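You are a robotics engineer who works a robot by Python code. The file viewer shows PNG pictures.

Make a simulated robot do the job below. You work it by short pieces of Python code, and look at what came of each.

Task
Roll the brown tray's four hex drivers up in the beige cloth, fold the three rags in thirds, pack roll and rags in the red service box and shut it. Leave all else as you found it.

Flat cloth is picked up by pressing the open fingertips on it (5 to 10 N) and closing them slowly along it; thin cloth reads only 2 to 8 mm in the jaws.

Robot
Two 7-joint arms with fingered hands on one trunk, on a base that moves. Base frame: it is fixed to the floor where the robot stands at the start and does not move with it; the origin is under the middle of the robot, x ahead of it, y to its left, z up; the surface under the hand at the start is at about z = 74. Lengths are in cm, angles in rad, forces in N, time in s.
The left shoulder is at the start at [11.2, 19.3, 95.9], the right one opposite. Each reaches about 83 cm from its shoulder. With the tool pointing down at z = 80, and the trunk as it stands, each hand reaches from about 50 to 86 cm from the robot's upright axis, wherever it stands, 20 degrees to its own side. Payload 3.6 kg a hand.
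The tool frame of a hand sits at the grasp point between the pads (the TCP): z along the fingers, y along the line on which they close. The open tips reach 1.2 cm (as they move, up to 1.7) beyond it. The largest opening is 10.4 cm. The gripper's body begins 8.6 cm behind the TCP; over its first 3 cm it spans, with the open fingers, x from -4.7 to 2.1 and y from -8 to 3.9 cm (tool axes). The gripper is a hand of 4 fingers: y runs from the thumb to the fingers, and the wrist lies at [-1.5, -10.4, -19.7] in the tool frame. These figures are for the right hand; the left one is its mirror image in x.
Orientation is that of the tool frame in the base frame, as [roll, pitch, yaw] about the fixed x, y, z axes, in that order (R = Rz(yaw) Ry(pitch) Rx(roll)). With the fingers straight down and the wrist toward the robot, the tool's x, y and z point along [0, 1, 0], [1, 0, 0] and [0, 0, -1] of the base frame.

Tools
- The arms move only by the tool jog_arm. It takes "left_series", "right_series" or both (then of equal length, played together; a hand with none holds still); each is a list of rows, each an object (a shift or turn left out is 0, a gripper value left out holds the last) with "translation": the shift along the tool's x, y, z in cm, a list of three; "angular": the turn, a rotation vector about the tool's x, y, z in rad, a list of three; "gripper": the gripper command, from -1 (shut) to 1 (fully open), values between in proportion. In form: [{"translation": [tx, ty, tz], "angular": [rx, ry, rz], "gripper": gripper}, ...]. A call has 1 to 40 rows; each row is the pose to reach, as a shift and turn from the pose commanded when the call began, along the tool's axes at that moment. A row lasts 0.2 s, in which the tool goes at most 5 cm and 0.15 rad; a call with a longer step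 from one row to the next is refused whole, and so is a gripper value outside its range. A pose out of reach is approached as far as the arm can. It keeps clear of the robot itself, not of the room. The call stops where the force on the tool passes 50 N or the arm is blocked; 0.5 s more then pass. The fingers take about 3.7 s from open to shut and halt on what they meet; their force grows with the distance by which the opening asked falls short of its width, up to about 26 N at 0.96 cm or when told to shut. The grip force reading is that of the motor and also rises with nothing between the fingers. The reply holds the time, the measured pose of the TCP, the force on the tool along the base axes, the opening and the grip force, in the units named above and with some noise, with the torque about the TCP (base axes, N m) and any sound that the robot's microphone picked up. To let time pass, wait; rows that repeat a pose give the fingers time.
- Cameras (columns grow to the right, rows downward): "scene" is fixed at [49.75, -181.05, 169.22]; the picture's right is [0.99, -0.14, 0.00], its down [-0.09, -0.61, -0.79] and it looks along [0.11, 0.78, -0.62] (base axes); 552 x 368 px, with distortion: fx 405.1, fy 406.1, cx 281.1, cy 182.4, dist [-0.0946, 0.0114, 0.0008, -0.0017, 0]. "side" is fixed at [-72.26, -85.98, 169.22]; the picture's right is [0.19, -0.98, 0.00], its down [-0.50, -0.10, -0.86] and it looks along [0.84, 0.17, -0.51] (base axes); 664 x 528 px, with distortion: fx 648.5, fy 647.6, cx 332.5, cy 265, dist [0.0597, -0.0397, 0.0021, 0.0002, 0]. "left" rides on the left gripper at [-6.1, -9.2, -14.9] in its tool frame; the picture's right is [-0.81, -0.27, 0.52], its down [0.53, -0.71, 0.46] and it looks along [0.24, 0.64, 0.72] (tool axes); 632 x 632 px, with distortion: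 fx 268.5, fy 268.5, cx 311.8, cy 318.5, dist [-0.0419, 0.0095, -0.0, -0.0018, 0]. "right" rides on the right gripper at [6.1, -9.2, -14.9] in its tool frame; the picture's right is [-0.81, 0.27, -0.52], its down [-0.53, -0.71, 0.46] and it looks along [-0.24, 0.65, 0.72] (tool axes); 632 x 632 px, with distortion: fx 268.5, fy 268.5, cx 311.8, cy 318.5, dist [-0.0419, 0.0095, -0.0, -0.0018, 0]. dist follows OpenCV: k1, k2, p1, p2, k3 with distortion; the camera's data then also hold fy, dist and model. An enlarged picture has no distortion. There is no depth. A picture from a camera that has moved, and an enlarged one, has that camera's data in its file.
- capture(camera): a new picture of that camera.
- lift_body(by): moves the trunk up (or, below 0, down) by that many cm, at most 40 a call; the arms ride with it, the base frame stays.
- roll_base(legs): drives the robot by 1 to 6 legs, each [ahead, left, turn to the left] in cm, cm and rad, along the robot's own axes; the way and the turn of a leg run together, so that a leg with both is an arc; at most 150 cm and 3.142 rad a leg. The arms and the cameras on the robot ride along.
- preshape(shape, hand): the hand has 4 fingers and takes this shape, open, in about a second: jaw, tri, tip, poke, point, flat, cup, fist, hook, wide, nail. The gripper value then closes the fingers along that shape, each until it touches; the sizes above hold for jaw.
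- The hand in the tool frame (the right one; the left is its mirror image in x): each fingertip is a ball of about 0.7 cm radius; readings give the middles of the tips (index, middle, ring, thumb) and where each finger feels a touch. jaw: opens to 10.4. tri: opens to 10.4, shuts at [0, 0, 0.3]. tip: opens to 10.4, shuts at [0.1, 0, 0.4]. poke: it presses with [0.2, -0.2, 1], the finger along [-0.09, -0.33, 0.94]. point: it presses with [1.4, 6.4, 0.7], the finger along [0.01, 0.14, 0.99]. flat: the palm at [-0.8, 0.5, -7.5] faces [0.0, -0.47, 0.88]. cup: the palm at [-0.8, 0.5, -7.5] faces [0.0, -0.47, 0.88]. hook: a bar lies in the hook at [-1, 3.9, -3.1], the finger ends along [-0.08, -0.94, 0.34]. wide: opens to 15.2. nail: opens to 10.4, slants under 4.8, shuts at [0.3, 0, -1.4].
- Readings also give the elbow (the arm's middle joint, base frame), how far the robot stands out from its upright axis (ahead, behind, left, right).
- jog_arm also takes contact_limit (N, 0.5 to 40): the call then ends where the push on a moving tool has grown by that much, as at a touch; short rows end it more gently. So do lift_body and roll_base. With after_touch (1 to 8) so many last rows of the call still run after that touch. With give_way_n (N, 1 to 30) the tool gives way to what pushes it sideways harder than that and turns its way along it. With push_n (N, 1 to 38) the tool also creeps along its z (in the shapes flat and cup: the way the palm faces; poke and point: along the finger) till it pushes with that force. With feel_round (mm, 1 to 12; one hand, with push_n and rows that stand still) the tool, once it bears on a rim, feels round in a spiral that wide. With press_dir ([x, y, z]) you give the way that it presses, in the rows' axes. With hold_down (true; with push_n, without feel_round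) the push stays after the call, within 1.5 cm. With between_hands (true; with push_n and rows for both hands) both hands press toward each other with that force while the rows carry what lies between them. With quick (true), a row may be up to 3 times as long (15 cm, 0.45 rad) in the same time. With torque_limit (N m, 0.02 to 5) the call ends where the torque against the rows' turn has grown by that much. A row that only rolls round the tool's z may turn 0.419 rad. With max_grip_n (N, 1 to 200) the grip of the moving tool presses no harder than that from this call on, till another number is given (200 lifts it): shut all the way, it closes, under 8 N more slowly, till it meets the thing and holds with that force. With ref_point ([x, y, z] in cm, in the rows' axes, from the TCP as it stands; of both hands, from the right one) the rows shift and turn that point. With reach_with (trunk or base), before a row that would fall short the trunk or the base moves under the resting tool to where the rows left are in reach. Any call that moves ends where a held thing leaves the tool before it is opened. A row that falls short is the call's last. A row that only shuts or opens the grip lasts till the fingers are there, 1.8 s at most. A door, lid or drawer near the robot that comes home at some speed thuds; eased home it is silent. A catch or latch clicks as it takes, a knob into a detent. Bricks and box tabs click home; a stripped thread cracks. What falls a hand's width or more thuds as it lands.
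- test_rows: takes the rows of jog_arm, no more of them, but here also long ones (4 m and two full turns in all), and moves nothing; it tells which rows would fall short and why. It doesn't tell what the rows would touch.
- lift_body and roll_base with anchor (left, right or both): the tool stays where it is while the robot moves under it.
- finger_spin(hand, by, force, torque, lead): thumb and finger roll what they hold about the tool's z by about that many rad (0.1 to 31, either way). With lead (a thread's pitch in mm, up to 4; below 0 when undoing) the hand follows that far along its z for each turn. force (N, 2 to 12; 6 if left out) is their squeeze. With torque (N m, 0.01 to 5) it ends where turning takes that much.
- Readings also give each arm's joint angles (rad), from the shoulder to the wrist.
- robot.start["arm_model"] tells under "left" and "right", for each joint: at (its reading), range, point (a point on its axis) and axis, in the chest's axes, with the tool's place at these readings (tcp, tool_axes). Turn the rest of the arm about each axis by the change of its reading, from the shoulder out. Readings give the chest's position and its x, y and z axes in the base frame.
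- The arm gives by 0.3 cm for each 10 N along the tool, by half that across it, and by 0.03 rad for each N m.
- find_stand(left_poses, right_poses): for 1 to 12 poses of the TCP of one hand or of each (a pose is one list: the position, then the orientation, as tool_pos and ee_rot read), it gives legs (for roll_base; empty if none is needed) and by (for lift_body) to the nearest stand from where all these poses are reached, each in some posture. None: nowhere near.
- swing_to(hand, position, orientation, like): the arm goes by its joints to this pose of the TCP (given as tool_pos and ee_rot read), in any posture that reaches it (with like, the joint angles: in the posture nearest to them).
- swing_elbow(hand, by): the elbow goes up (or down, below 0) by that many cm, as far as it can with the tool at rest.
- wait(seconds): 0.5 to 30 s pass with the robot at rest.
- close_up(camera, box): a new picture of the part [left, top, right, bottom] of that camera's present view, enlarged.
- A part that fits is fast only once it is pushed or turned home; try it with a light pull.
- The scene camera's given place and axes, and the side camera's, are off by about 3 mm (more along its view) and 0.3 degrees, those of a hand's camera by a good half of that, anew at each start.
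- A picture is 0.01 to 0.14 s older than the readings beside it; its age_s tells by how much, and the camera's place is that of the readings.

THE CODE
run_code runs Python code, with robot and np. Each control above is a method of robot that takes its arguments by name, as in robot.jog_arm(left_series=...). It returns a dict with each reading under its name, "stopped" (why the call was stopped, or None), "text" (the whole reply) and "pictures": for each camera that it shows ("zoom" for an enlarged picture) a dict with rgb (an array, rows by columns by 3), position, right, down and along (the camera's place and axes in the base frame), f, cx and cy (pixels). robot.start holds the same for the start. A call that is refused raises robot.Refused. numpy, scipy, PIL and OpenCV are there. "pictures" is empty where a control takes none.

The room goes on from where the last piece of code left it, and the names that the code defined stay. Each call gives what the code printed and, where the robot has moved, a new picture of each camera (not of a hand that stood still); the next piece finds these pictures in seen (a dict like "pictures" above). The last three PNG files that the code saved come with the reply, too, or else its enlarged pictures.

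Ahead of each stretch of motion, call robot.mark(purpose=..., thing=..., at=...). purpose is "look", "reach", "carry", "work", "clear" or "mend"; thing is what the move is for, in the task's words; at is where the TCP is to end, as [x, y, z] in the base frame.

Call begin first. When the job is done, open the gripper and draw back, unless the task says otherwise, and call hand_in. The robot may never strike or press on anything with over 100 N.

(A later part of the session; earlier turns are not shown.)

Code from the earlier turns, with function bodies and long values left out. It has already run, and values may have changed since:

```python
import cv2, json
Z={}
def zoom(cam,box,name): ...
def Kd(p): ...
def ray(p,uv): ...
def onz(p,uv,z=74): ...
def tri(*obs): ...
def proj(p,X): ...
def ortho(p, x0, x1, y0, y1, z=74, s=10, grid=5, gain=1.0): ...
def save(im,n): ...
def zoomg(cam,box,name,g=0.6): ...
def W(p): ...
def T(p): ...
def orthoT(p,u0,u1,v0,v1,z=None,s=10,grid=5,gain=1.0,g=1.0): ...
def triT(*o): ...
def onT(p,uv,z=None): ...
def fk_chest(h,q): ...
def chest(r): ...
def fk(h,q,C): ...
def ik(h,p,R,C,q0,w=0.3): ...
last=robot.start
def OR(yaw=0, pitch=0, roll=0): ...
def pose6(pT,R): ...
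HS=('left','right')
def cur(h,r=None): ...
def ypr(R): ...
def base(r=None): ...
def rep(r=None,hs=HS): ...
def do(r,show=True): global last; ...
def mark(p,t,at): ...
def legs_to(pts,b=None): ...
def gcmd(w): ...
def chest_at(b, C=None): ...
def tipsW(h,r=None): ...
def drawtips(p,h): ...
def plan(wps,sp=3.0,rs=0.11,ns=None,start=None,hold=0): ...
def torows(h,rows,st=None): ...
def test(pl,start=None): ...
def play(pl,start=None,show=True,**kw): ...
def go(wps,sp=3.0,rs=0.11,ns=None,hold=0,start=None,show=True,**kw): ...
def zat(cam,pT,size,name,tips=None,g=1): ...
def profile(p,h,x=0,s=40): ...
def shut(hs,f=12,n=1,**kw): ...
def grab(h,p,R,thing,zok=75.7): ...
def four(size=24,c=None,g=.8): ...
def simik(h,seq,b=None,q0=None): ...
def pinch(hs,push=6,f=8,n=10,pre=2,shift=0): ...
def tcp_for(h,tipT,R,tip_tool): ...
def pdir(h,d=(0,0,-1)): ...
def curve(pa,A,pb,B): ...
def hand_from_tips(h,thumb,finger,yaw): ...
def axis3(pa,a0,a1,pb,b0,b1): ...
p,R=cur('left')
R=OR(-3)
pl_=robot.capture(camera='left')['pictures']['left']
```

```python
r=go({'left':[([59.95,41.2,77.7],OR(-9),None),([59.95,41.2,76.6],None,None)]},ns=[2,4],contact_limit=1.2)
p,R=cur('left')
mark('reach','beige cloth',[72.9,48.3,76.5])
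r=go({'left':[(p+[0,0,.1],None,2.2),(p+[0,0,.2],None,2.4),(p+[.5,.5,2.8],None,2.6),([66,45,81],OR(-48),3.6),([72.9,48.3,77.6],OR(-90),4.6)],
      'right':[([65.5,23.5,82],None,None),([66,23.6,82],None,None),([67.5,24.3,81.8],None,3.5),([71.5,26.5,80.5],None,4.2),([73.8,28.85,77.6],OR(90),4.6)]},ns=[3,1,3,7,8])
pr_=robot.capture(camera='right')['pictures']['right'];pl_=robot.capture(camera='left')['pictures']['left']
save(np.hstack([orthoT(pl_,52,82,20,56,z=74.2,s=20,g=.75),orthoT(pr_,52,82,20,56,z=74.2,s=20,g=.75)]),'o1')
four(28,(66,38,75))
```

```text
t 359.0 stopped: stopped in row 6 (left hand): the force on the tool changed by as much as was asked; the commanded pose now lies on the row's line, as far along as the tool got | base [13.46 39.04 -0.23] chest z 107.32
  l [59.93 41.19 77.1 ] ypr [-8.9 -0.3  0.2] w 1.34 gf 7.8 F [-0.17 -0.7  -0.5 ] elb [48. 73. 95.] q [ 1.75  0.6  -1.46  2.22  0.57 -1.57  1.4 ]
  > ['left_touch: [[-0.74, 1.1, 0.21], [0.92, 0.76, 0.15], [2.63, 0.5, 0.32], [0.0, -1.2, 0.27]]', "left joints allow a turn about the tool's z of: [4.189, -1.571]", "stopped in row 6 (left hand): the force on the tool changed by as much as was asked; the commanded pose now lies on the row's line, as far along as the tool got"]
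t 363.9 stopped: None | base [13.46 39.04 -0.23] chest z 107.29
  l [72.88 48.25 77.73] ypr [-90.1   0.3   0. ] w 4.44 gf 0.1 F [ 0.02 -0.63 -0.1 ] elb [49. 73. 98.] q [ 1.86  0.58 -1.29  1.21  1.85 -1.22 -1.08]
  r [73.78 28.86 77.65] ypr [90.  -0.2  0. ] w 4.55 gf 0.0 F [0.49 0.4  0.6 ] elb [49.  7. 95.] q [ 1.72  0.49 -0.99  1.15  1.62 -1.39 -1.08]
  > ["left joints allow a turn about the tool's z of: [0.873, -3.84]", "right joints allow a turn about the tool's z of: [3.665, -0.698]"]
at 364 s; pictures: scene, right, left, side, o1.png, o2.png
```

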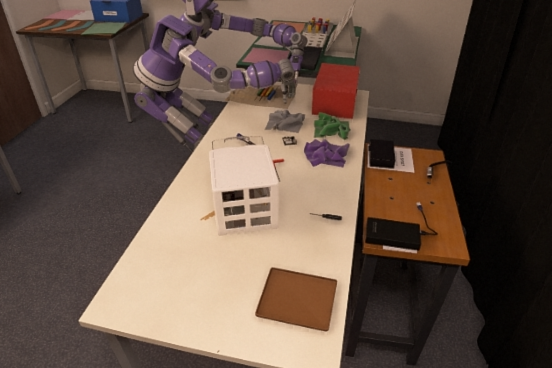

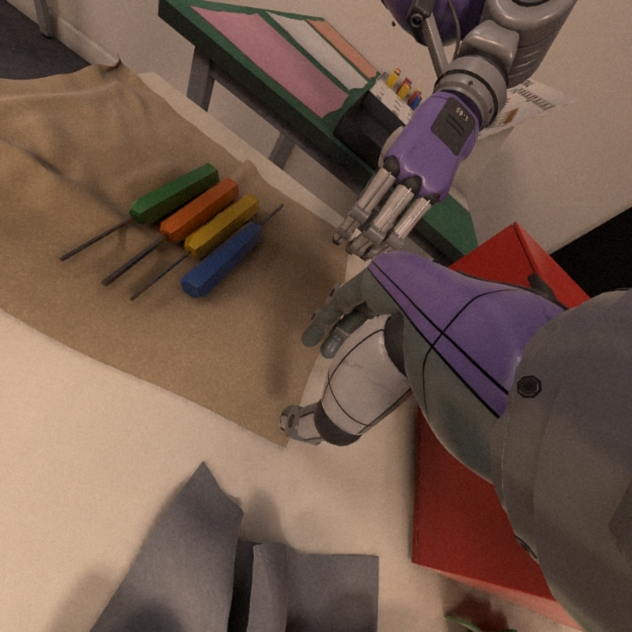

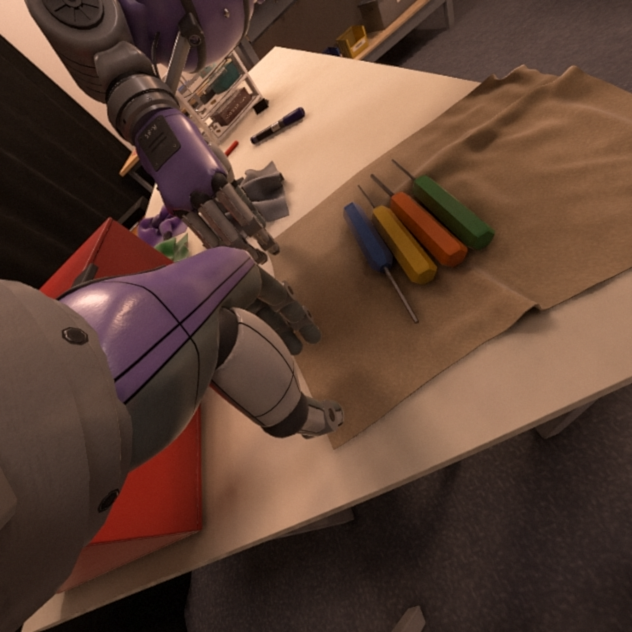

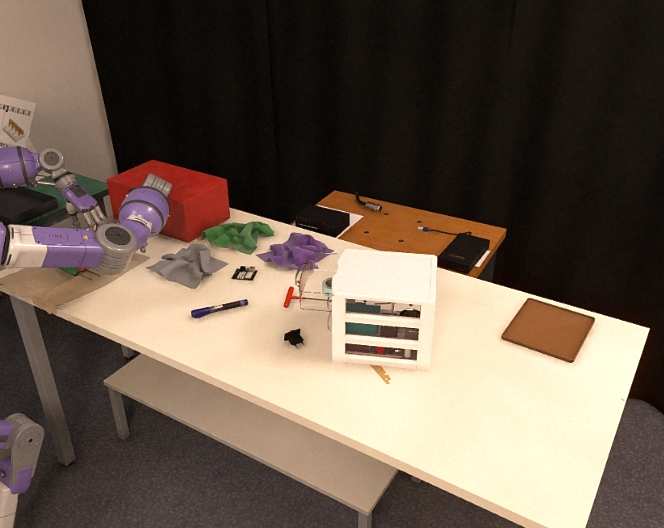

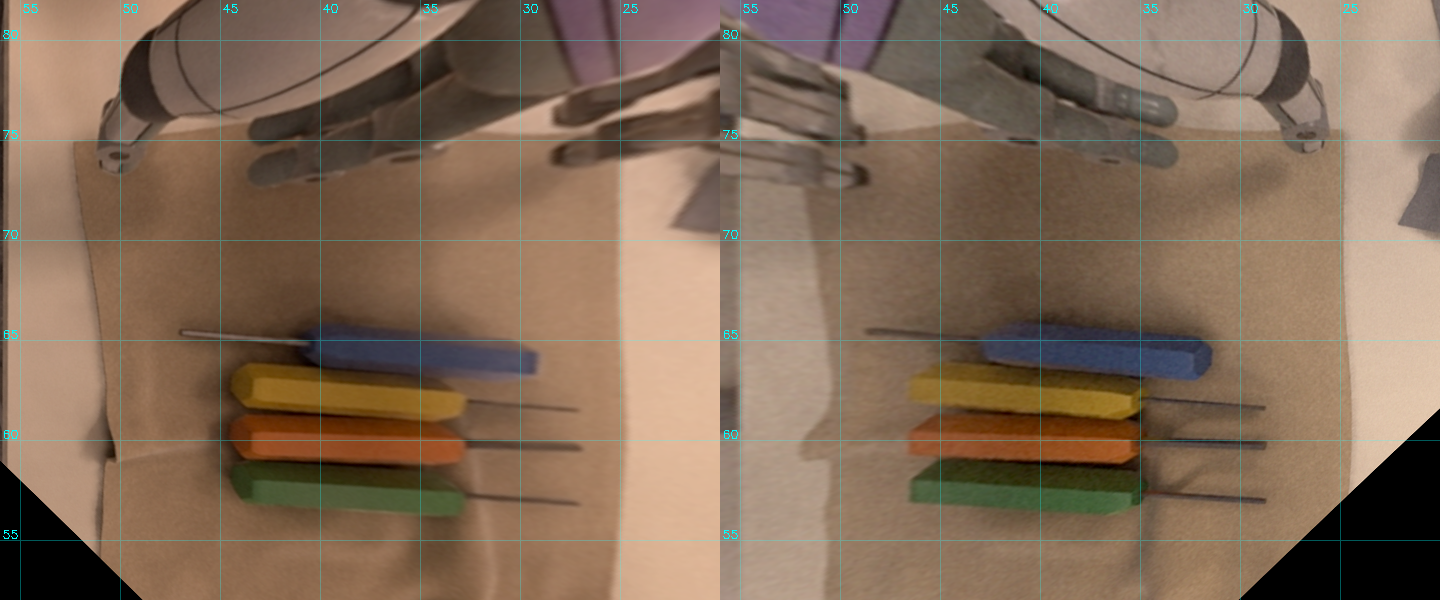

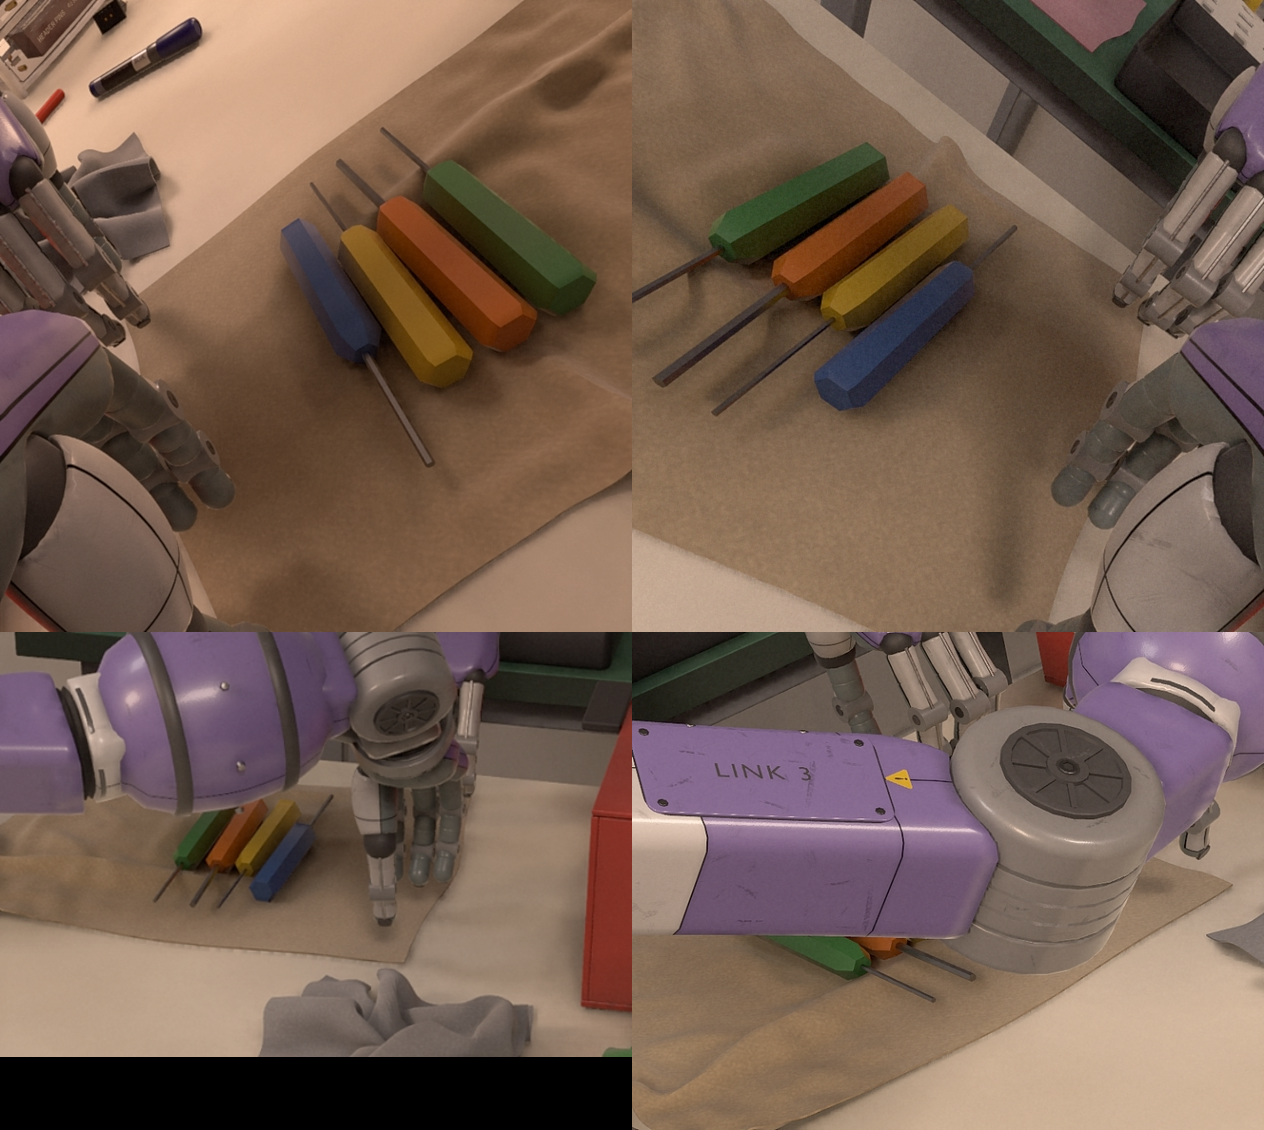

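```python
simik('left',[([66,46.4,83.5],OR(-90,0,15)),([56,46.4,78],OR(-90,0,35))]);simik('right',[([66,30.7,83.5],OR(90,0,-15)),([56,30.7,78],OR(90,0,-35))])
mark('reach','beige cloth',[73,48.2,75.3])
r=go({'left':[([73.0,48.15,75.6],None,4.65)],'right':[([73.7,28.85,75.6],None,4.65)]},ns=[3])
if not r['stopped']:
    r=pinch(HS,shift=1.9)
    r=go({h:[(cur(h)[0]+[0,0,.5],None,0)] for h in HS},ns=[2],hold=1,max_grip_n=12)
four(28,(68,38,75))
```

```text
l [66.  46.4 83.5] [-90.  -0.  15.] q [ 1.85  0.85 -1.25  1.89  1.57 -1.03 -0.7 ] err 0.0 0.00 elb [ 44.  79. 100.] wr [ 62.  57. 103.]
  l [56.  46.4 78. ] [-90.  -0.  35.] q [ 1.4   1.07 -1.21  2.45  0.71 -0.84 -0.35] err 0.0 0.00 elb [36. 84. 95.] wr [46. 57. 95.]
  r [66.  30.7 83.5] [ 90.  -0. -15.] q [ 1.6   0.75 -0.91  1.88  1.43 -1.25 -0.72] err 0.0 0.00 elb [44. -0. 94.] wr [ 62.  20. 103.]
  r [56.  30.7 78. ] [ 90.  -0. -35.] q [ 1.12  0.98 -0.89  2.45  0.77 -0.96 -0.52] err 0.0 0.00 elb [33. -5. 90.] wr [46. 20. 95.]
t 365.0 stopped: None | base [13.46 39.04 -0.23] chest z 107.29
  l [72.98 48.15 75.6 ] ypr [-89.9   0.2   0. ] w 4.45 gf 0.0 F [ 0.03 -0.95  0.  ] elb [49. 72. 97.] q [ 1.82  0.56 -1.29  1.18  1.84 -1.2  -1.11]
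  r [73.66 28.83 75.52] ypr [90.  -0.2  0. ] w 4.66 gf 0.0 F [0.43 0.27 0.6 ] elb [49.  7. 94.] q [ 1.69  0.48 -0.99  1.13  1.61 -1.36 -1.11]
  > ["left joints allow a turn about the tool's z of: [0.698, -3.84]", "right joints allow a turn about the tool's z of: [3.665, -0.698]"]
t 368.1 stopped: None | base [13.46 39.04 -0.23] chest z 107.3
  l [73.06 46.19 75.02] ypr [-89.8   0.1   0.3] w 1.39 gf 7.9 F [-0.39 -0.68  7.  ] elb [49. 71. 97.] q [ 1.82  0.52 -1.3   1.17  1.81 -1.18 -1.09]
  r [73.68 30.79 75.04] ypr [89.9  0.1 -0.2] w 1.55 gf 7.9 F [0.76 0.82 5.2 ] elb [49.  8. 94.] q [ 1.68  0.44 -0.99  1.11  1.58 -1.34 -1.09]
  > ["left joints allow a turn about the tool's z of: [0.698, -3.665]", "right joints allow a turn about the tool's z of: [3.491, -0.524]"]
t 369.4 stopped: None | base [13.46 39.04 -0.23] chest z 107.29
  l [73.   46.26 75.16] ypr [-89.9  -0.1   0.1] w 0.82 gf 12.0 F [ 0.29 -1.07  1.1 ] elb [49. 71. 97.] q [ 1.82  0.53 -1.3   1.18  1.81 -1.18 -1.08]
  r [73.7  30.69 75.22] ypr [90.  -0.2  0. ] w 0.74 gf 12.4 F [0.17 0.7  0.8 ] elb [49.  8. 94.] q [ 1.69  0.44 -0.99  1.12  1.58 -1.35 -1.09]
  > ["left joints allow a turn about the tool's z of: [0.698, -3.665]", "right joints allow a turn about the tool's z of: [3.665, -0.698]"]
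at 369 s; pictures: scene, right, left, side, o2.png
```

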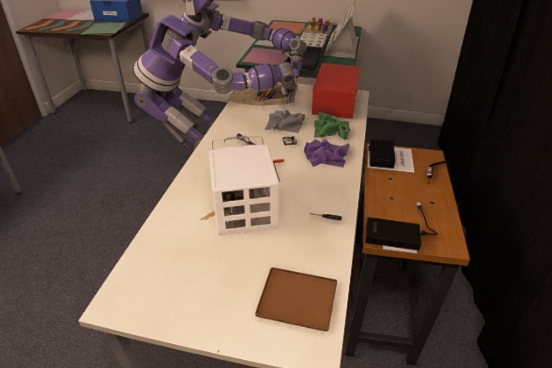

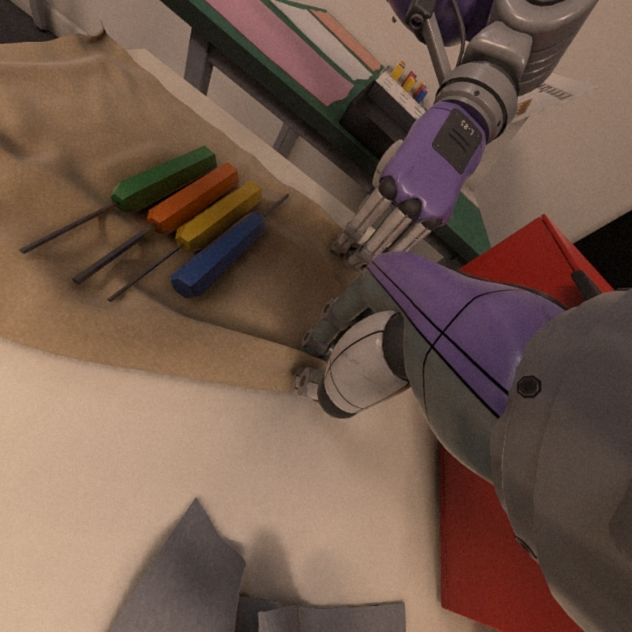

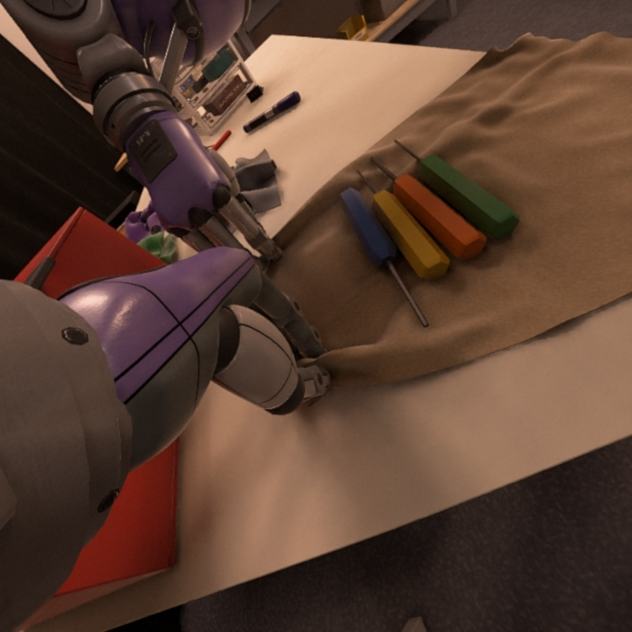

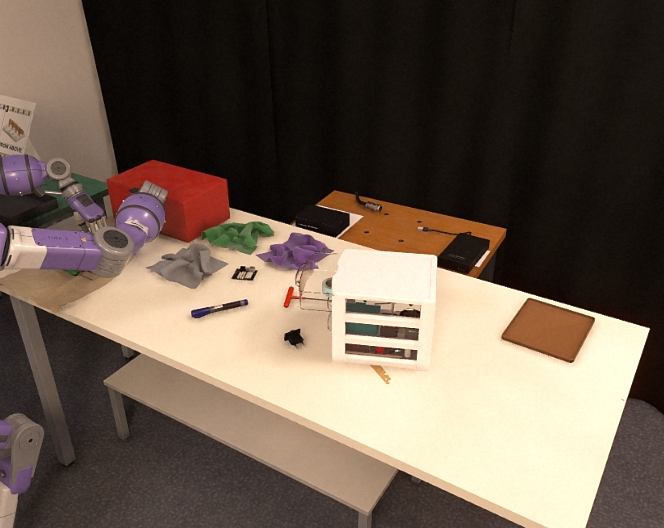

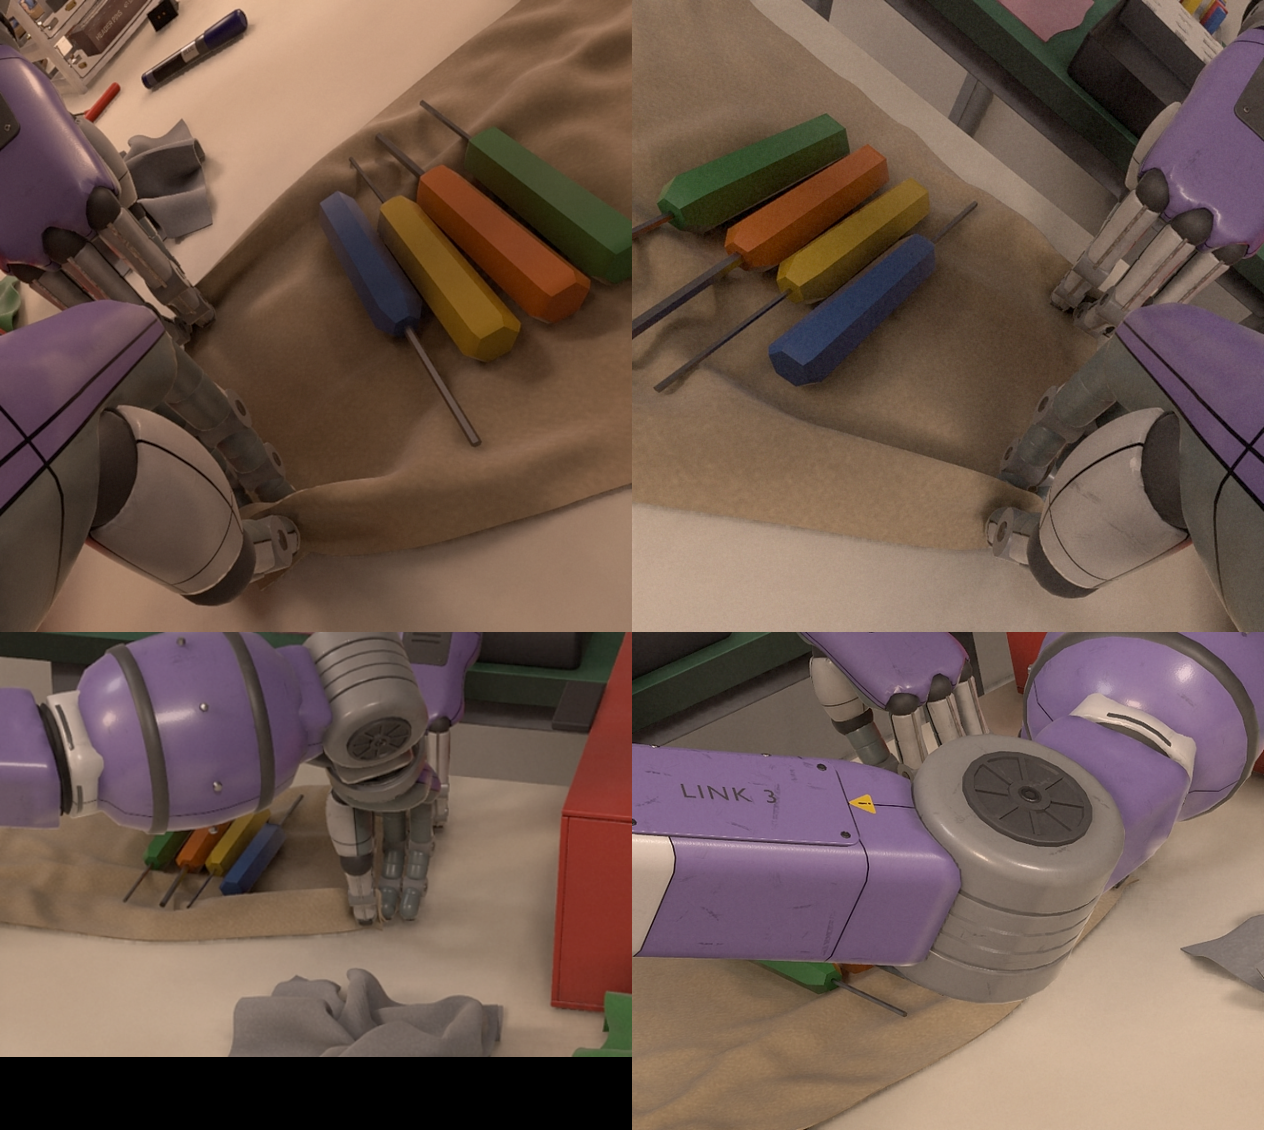

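```python
def both(seq,vl,vr,dl=0,dr=0):
    # seq: (u,z,roll_toward_robot,width[,spread])
    L=[];Rr=[]
    for s in seq:
        u,z,ro,w=s[:4];sp=s[4] if len(s)>4 else 0
        L.append(([u+dl,vl+sp,z],OR(-90,0,ro),w));Rr.append(([u+dr,vr-sp,z],OR(90,0,-ro),w))
    return {'left':L,'right':Rr}
mark('work','beige cloth',[63.3,46.5,83.8])
r=go(both([(72.3,78.3,4,0,.1),(68.5,82.2,11,0,.3),(63.5,83.8,19,0,.3)],46.25,30.7,-.2,.2),ns=[4,5,5])
four(24,(63,38,77))
```

```text
t 372.7 stopped: None | base [13.46 39.04 -0.23] chest z 107.25
  l [63.27 46.57 83.71] ypr [-90.2   0.3  19.3] w 0.77 gf 12.1 F [ 0.17 -2.18 -0.5 ] elb [ 42.  81. 100.] q [ 1.84  0.94 -1.28  2.06  1.46 -0.96 -0.61]
  r [63.71 30.48 83.83] ypr [ 89.8   0.4 -19.1] w 0.49 gf 11.9 F [0.78 2.21 0.2 ] elb [42. -2. 95.] q [ 1.57  0.84 -0.93  2.04  1.38 -1.17 -0.65]
  > ["left joints allow a turn about the tool's z of: [3.142, -1.92]", "right joints allow a turn about the tool's z of: [1.92, -3.142]"]
at 373 s; pictures: scene, right, left, side, o2.png
```

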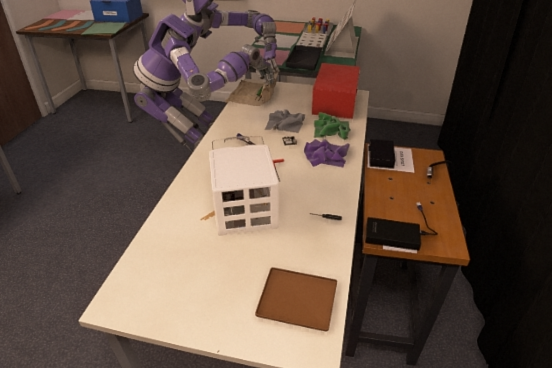

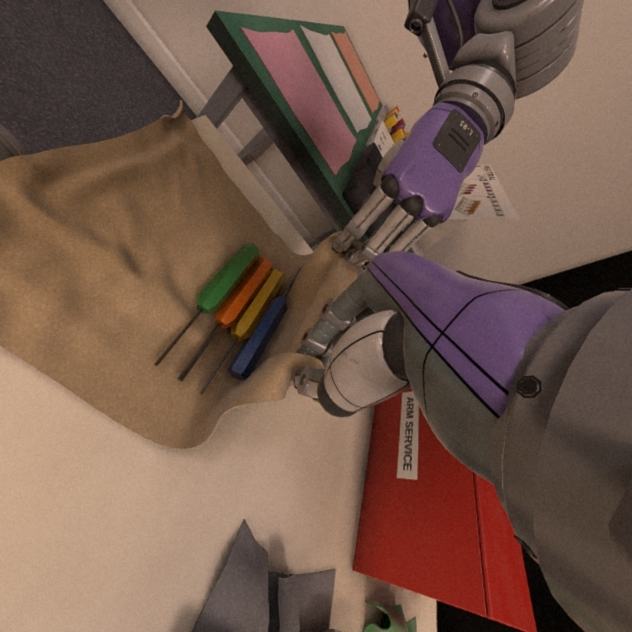

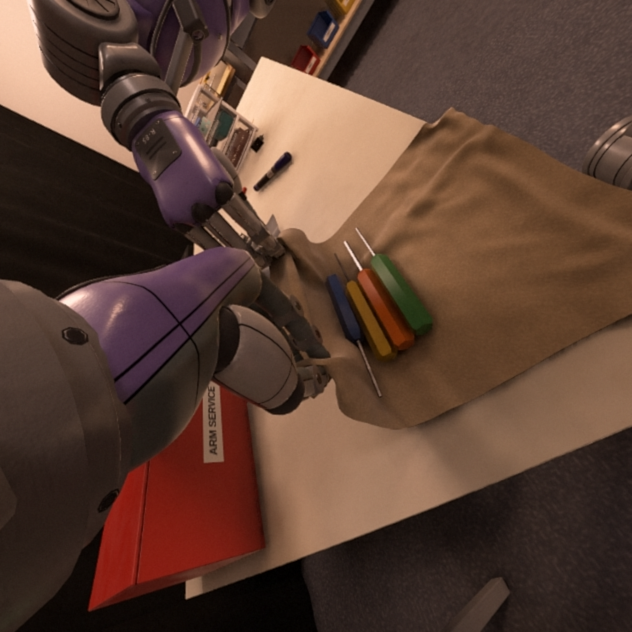

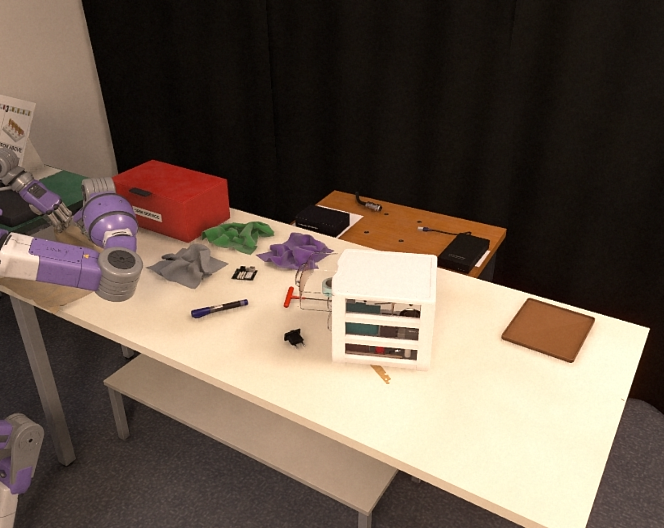

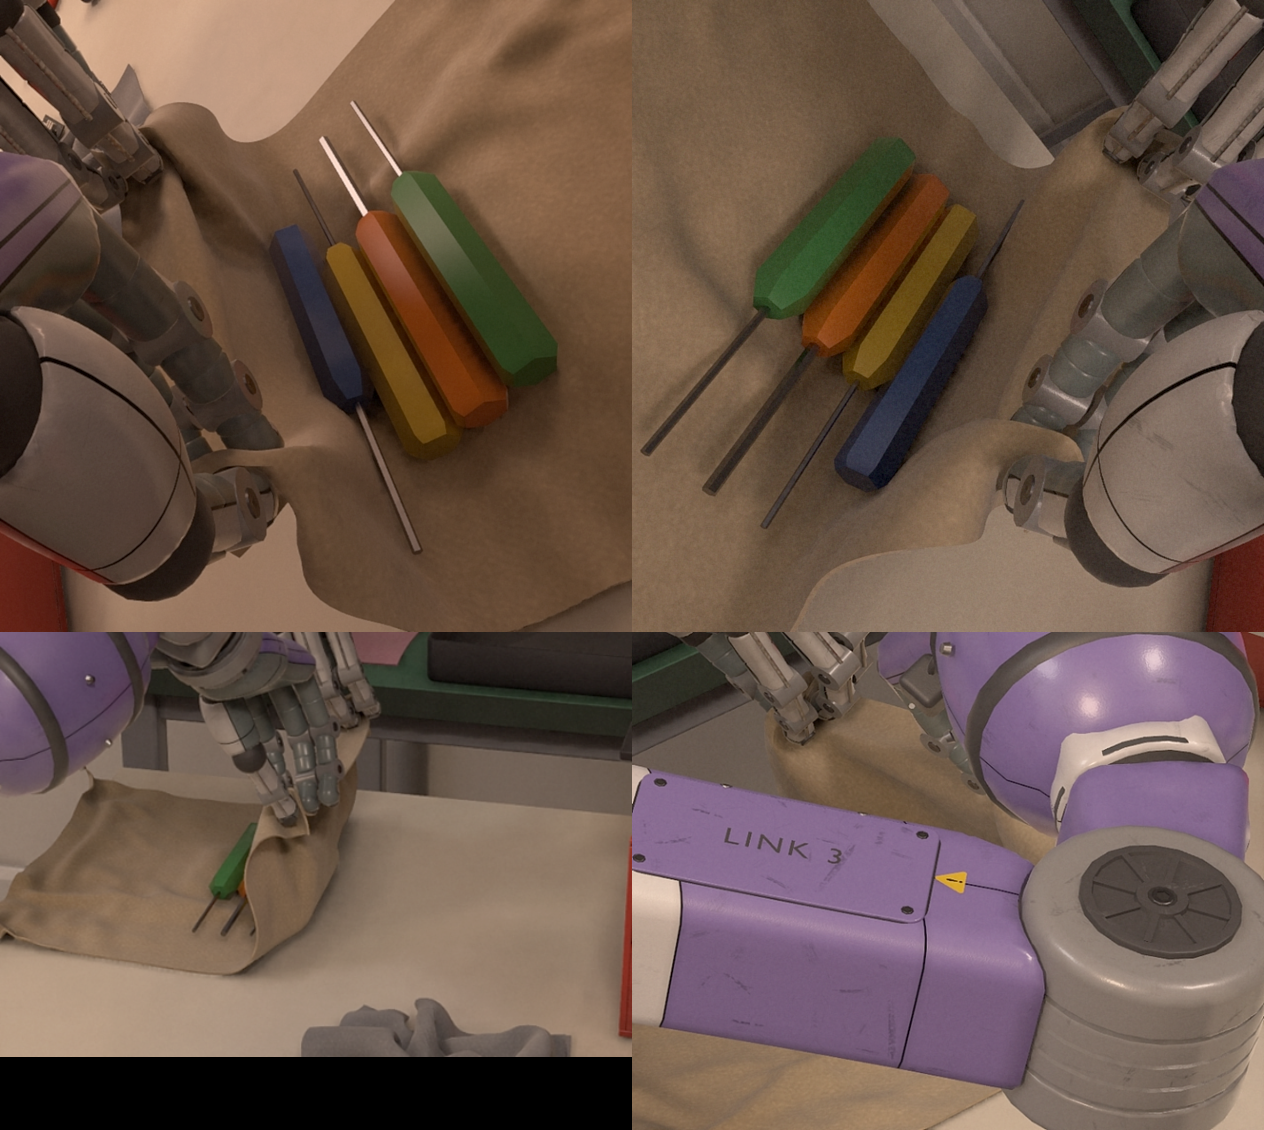

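```python
r=go(both([(60.2,83.4,24,0,.2)],46.25,30.7,-.2,.2),ns=[5])
four(20,(62,38,77))
```

```text
t 374.3 stopped: None | base [13.46 39.04 -0.23] chest z 107.3
  l [60.04 46.45 83.47] ypr [-90.2  -0.1  23.9] w 0.77 gf 12.4 F [ 0.52 -2.26 -0.1 ] elb [ 41.  83. 100.] q [ 1.83  1.01 -1.32  2.25  1.29 -0.91 -0.47]
  r [60.41 30.38 83.41] ypr [ 90.1  -0.2 -23.9] w 0.32 gf 12.2 F [1.03 2.41 0.6 ] elb [40. -4. 94.] q [ 1.5   0.92 -0.92  2.23  1.25 -1.12 -0.57]
  > ["left joints allow a turn about the tool's z of: [4.014, -0.873]", "right joints allow a turn about the tool's z of: [1.047, -4.014]"]
at 374 s; pictures: scene, right, left, side, o2.png
```

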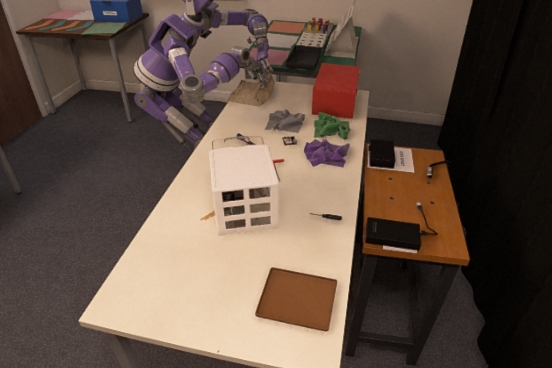

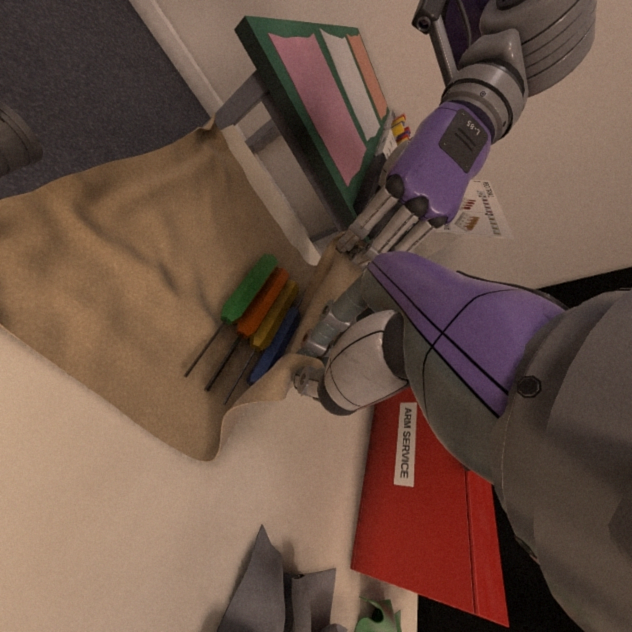

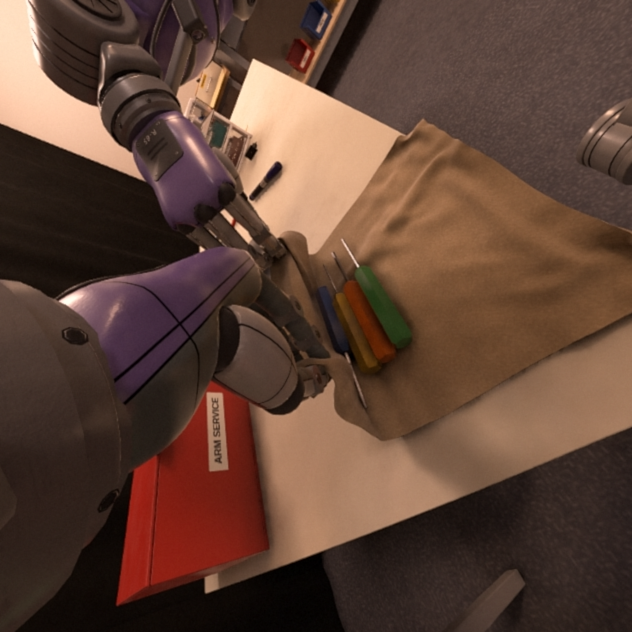

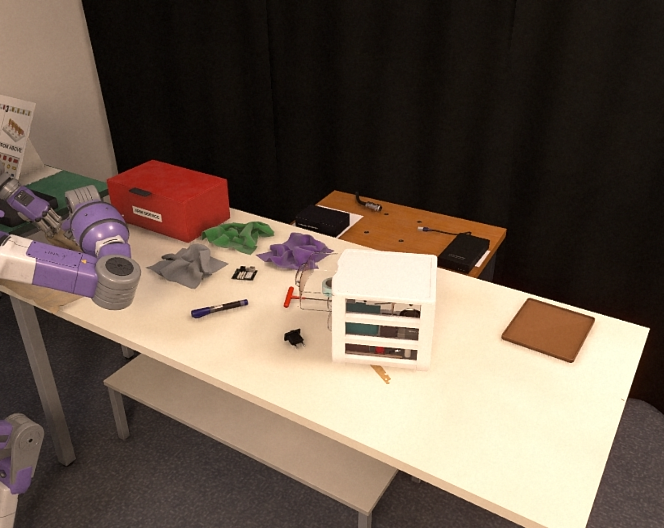

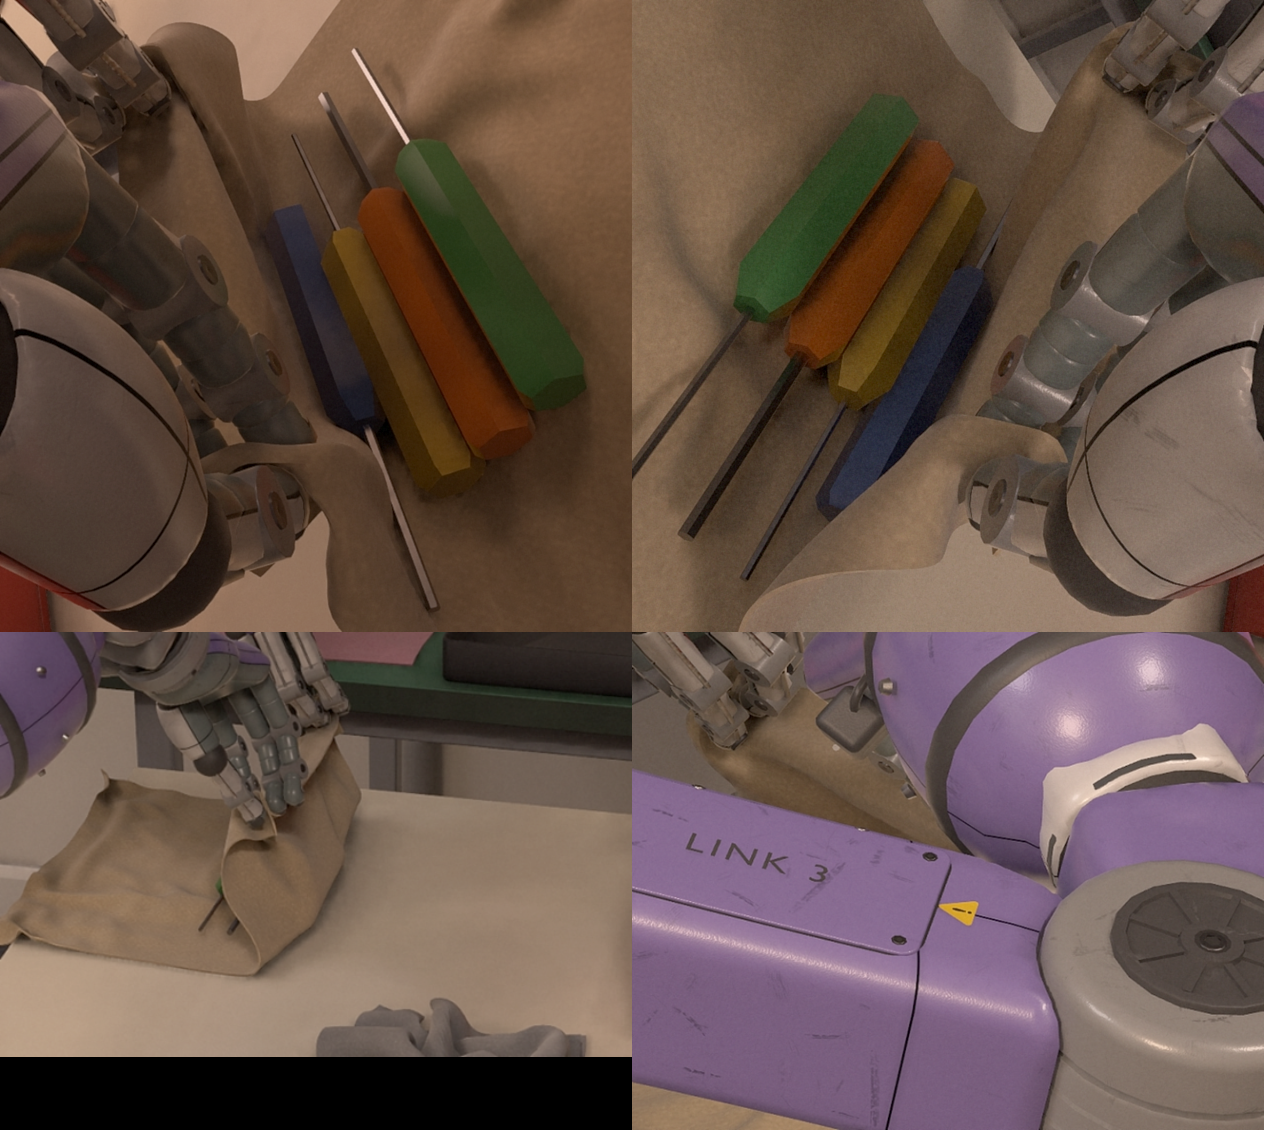

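```python
A=Z['a1'];B=Z['a2']
for n,a,b in [('green sh',(408,140),(748-632,316)),('orange tip',(324,94),(688-632,535)),('orange sh',(372,188),(797-632,358)),('yellow tip',(293,135),(745-632,577)),('yellow sh',(337,228),(843-632,403)),('blue sh',(369,428),(980-632,266))]:
    print(n,triT((A,a),(B,b)))
a=zat('right',(60,30.5,82),8,'b1',g=.7);save(a['im'],'o1')
a=zat('left',(60,31,82),8,'b2',g=.7);save(a['im'],'o2')
print(np.array(last['right_fingertips']),np.array(last['left_fingertips']))
```

```text
green sh (array([56.98, 34.05, 75.15]), array([0.14, 0.14]))
orange tip (array([58.86, 28.47, 75.02]), array([0.17, 0.17]))
orange sh (array([58.97, 34.17, 75.15]), array([0.08, 0.08]))
yellow tip (array([60.88, 28.45, 75.05]), array([0.11, 0.11]))
yellow sh (array([60.96, 34.09, 75.2 ]), array([0.11, 0.11]))
blue sh (array([62.86, 41.7 , 75.94]), array([0.15, 0.15]))
[[ 0.55  0.88  0.39]
 [-1.15  0.67  0.3 ]
 [-2.81  0.23  0.1 ]
 [ 0.07 -0.31  0.13]] [[-0.69  0.81  0.3 ]
 [ 1.13  0.84  0.34]
 [ 2.7   0.62  0.01]
 [ 0.05 -0.48 -0.06]]
at 374 s; pictures: o1.png, o2.png
```

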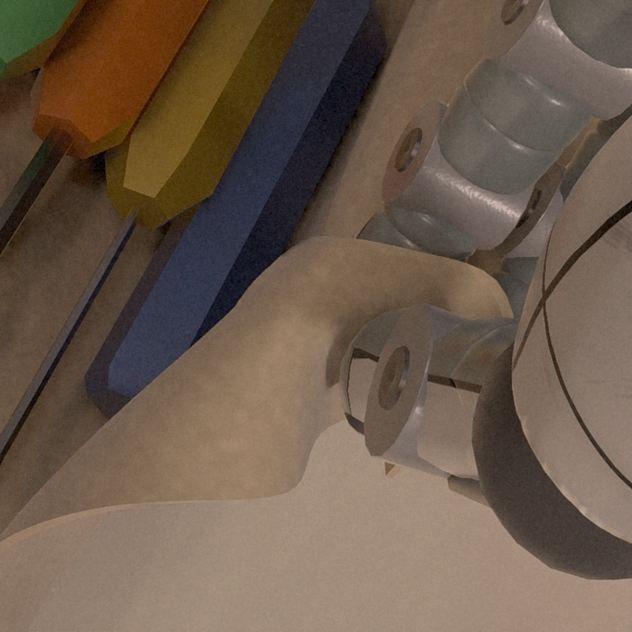

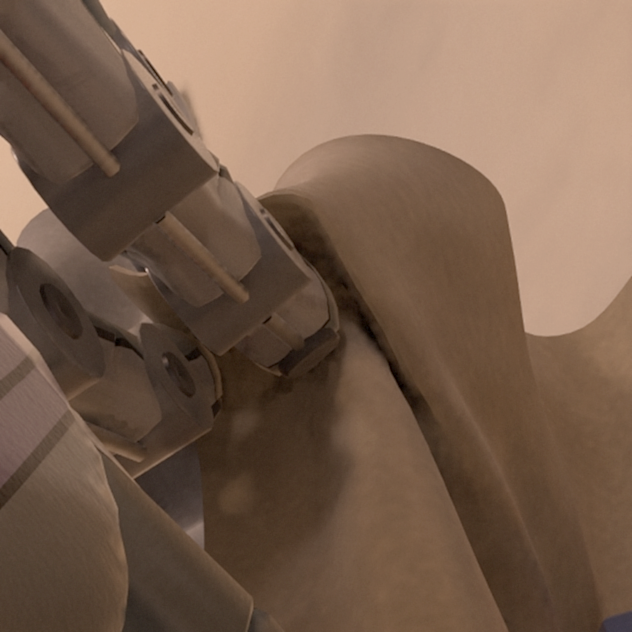

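```python
r=go(both([(57.8,81.5,30,0,-.2),(56.2,78.4,34,0,-.2)],46.25,30.7,-.1,.1),ns=[4,4])
four(22,(60,38,76))
```

```text
t 376.5 stopped: None | base [13.46 39.04 -0.23] chest z 107.3
  l [56.07 46.06 78.39] ypr [-89.6  -0.2  33.9] w 0.74 gf 11.8 F [ 0.48 -1.    0.4 ] elb [37. 84. 97.] q [ 1.58  1.07 -1.37  2.44  0.71 -0.82 -0.26]
  r [56.27 30.93 78.41] ypr [ 90.1  -0.  -34. ] w 0.31 gf 11.9 F [1.03 1.24 0.8 ] elb [35. -6. 92.] q [ 1.23  1.   -0.98  2.44  0.8  -0.94 -0.47]
  > ["left joints allow a turn about the tool's z of: [4.189, -0.349]", "right joints allow a turn about the tool's z of: [0.349, -4.189]"]
at 377 s; pictures: scene, right, left, side, o2.png
```

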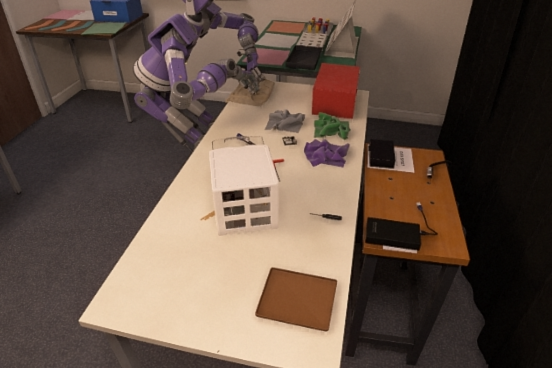

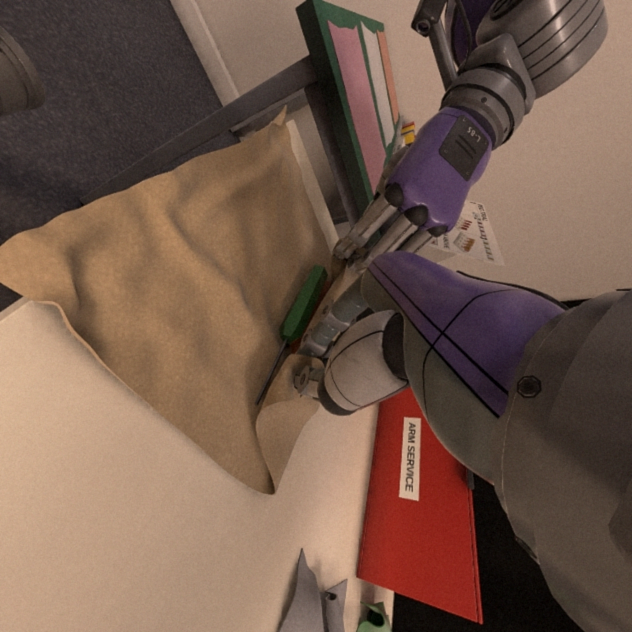

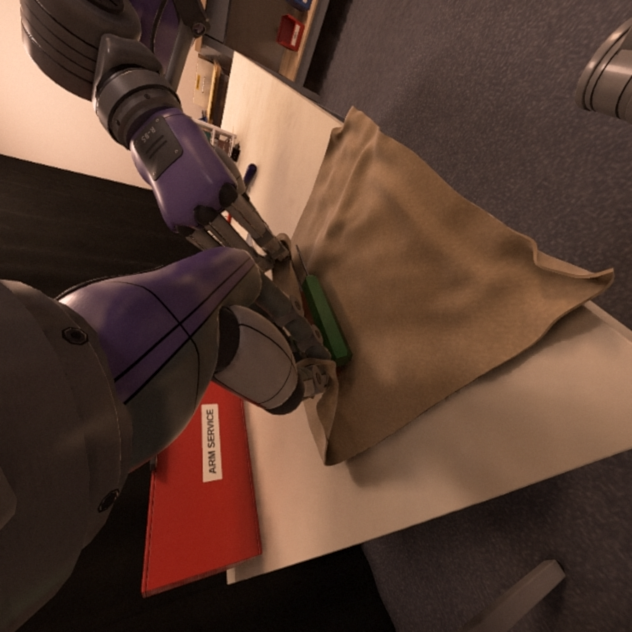

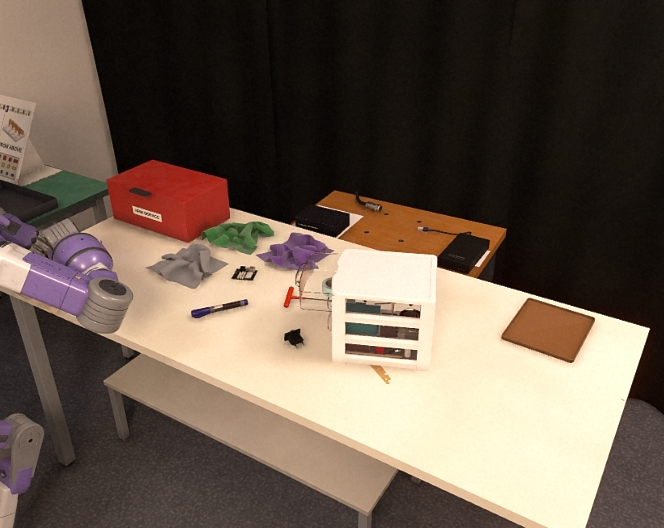

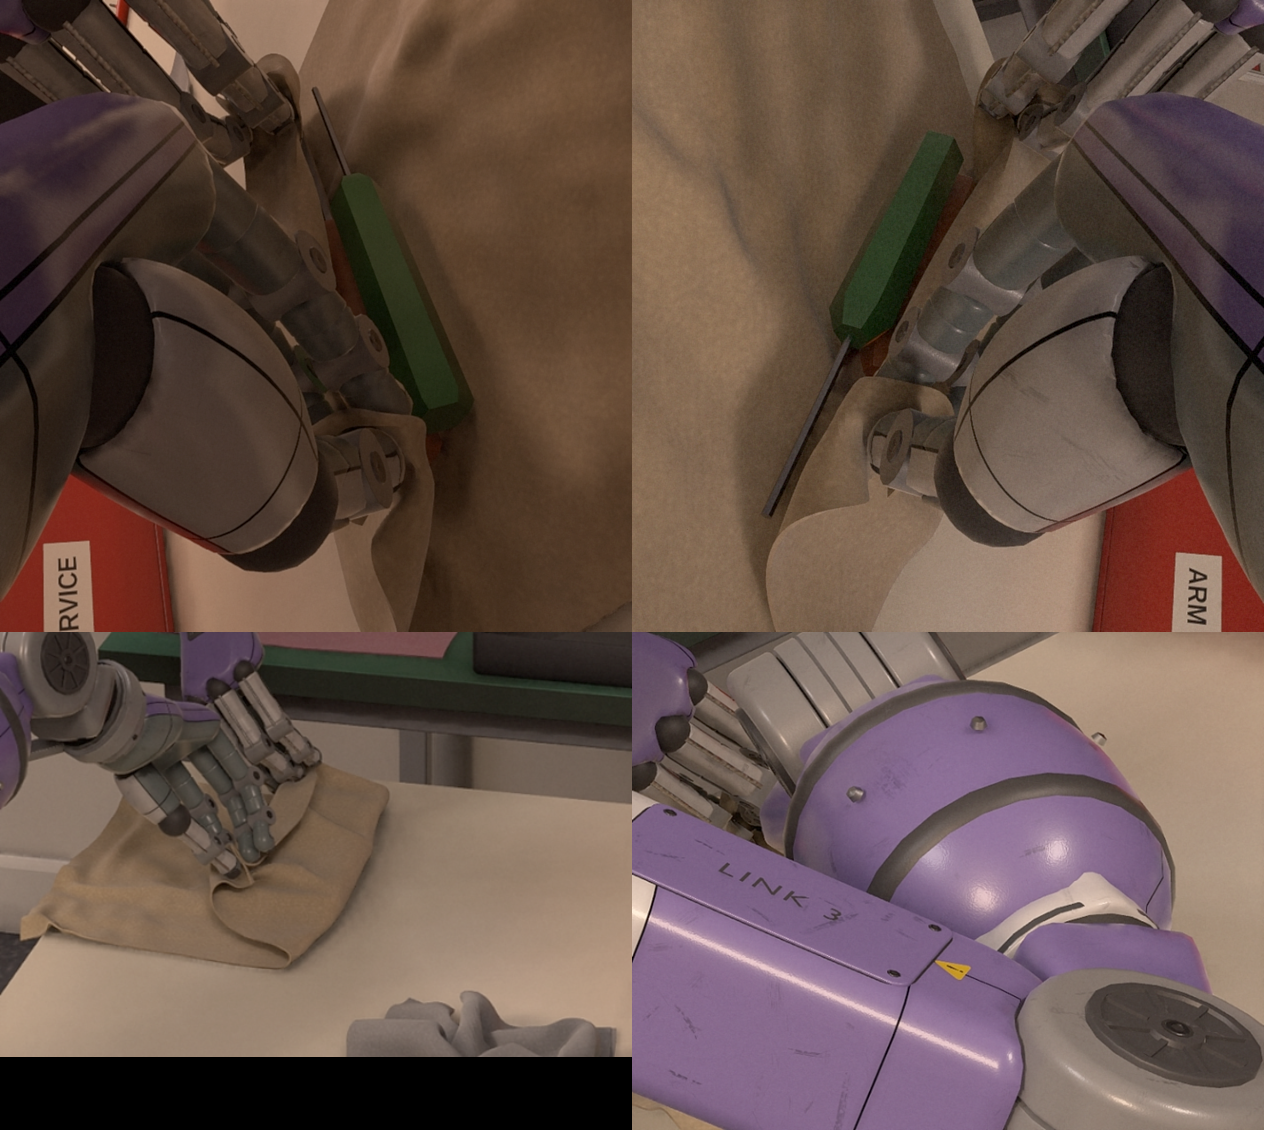

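```python
A=Z['a1'];B=Z['a2']
for n,a,b in [('green sh',(349,175),(847-632,336)),('green tip',(315,88),(767-632,514))]:
    print(n,triT((A,a),(B,b)))
b=zat('scene',(59,33,76),10,'b2',g=.8); save(cv2.resize(b['im'],None,fx=2,fy=2,interpolation=cv2.INTER_CUBIC),'o1')
b=zat('scene',(56,38,75),28,'b4',g=.8)
save(orthoT(b,38,72,20,56,z=74.2,s=20,g=.8),'o2')
```

```text
green sh (array([56.49, 34.17, 75.13]), array([0.06, 0.06]))
green tip (array([56.46, 28.41, 75.04]), array([0.13, 0.13]))
at 377 s; pictures: o1.png, o2.png
```

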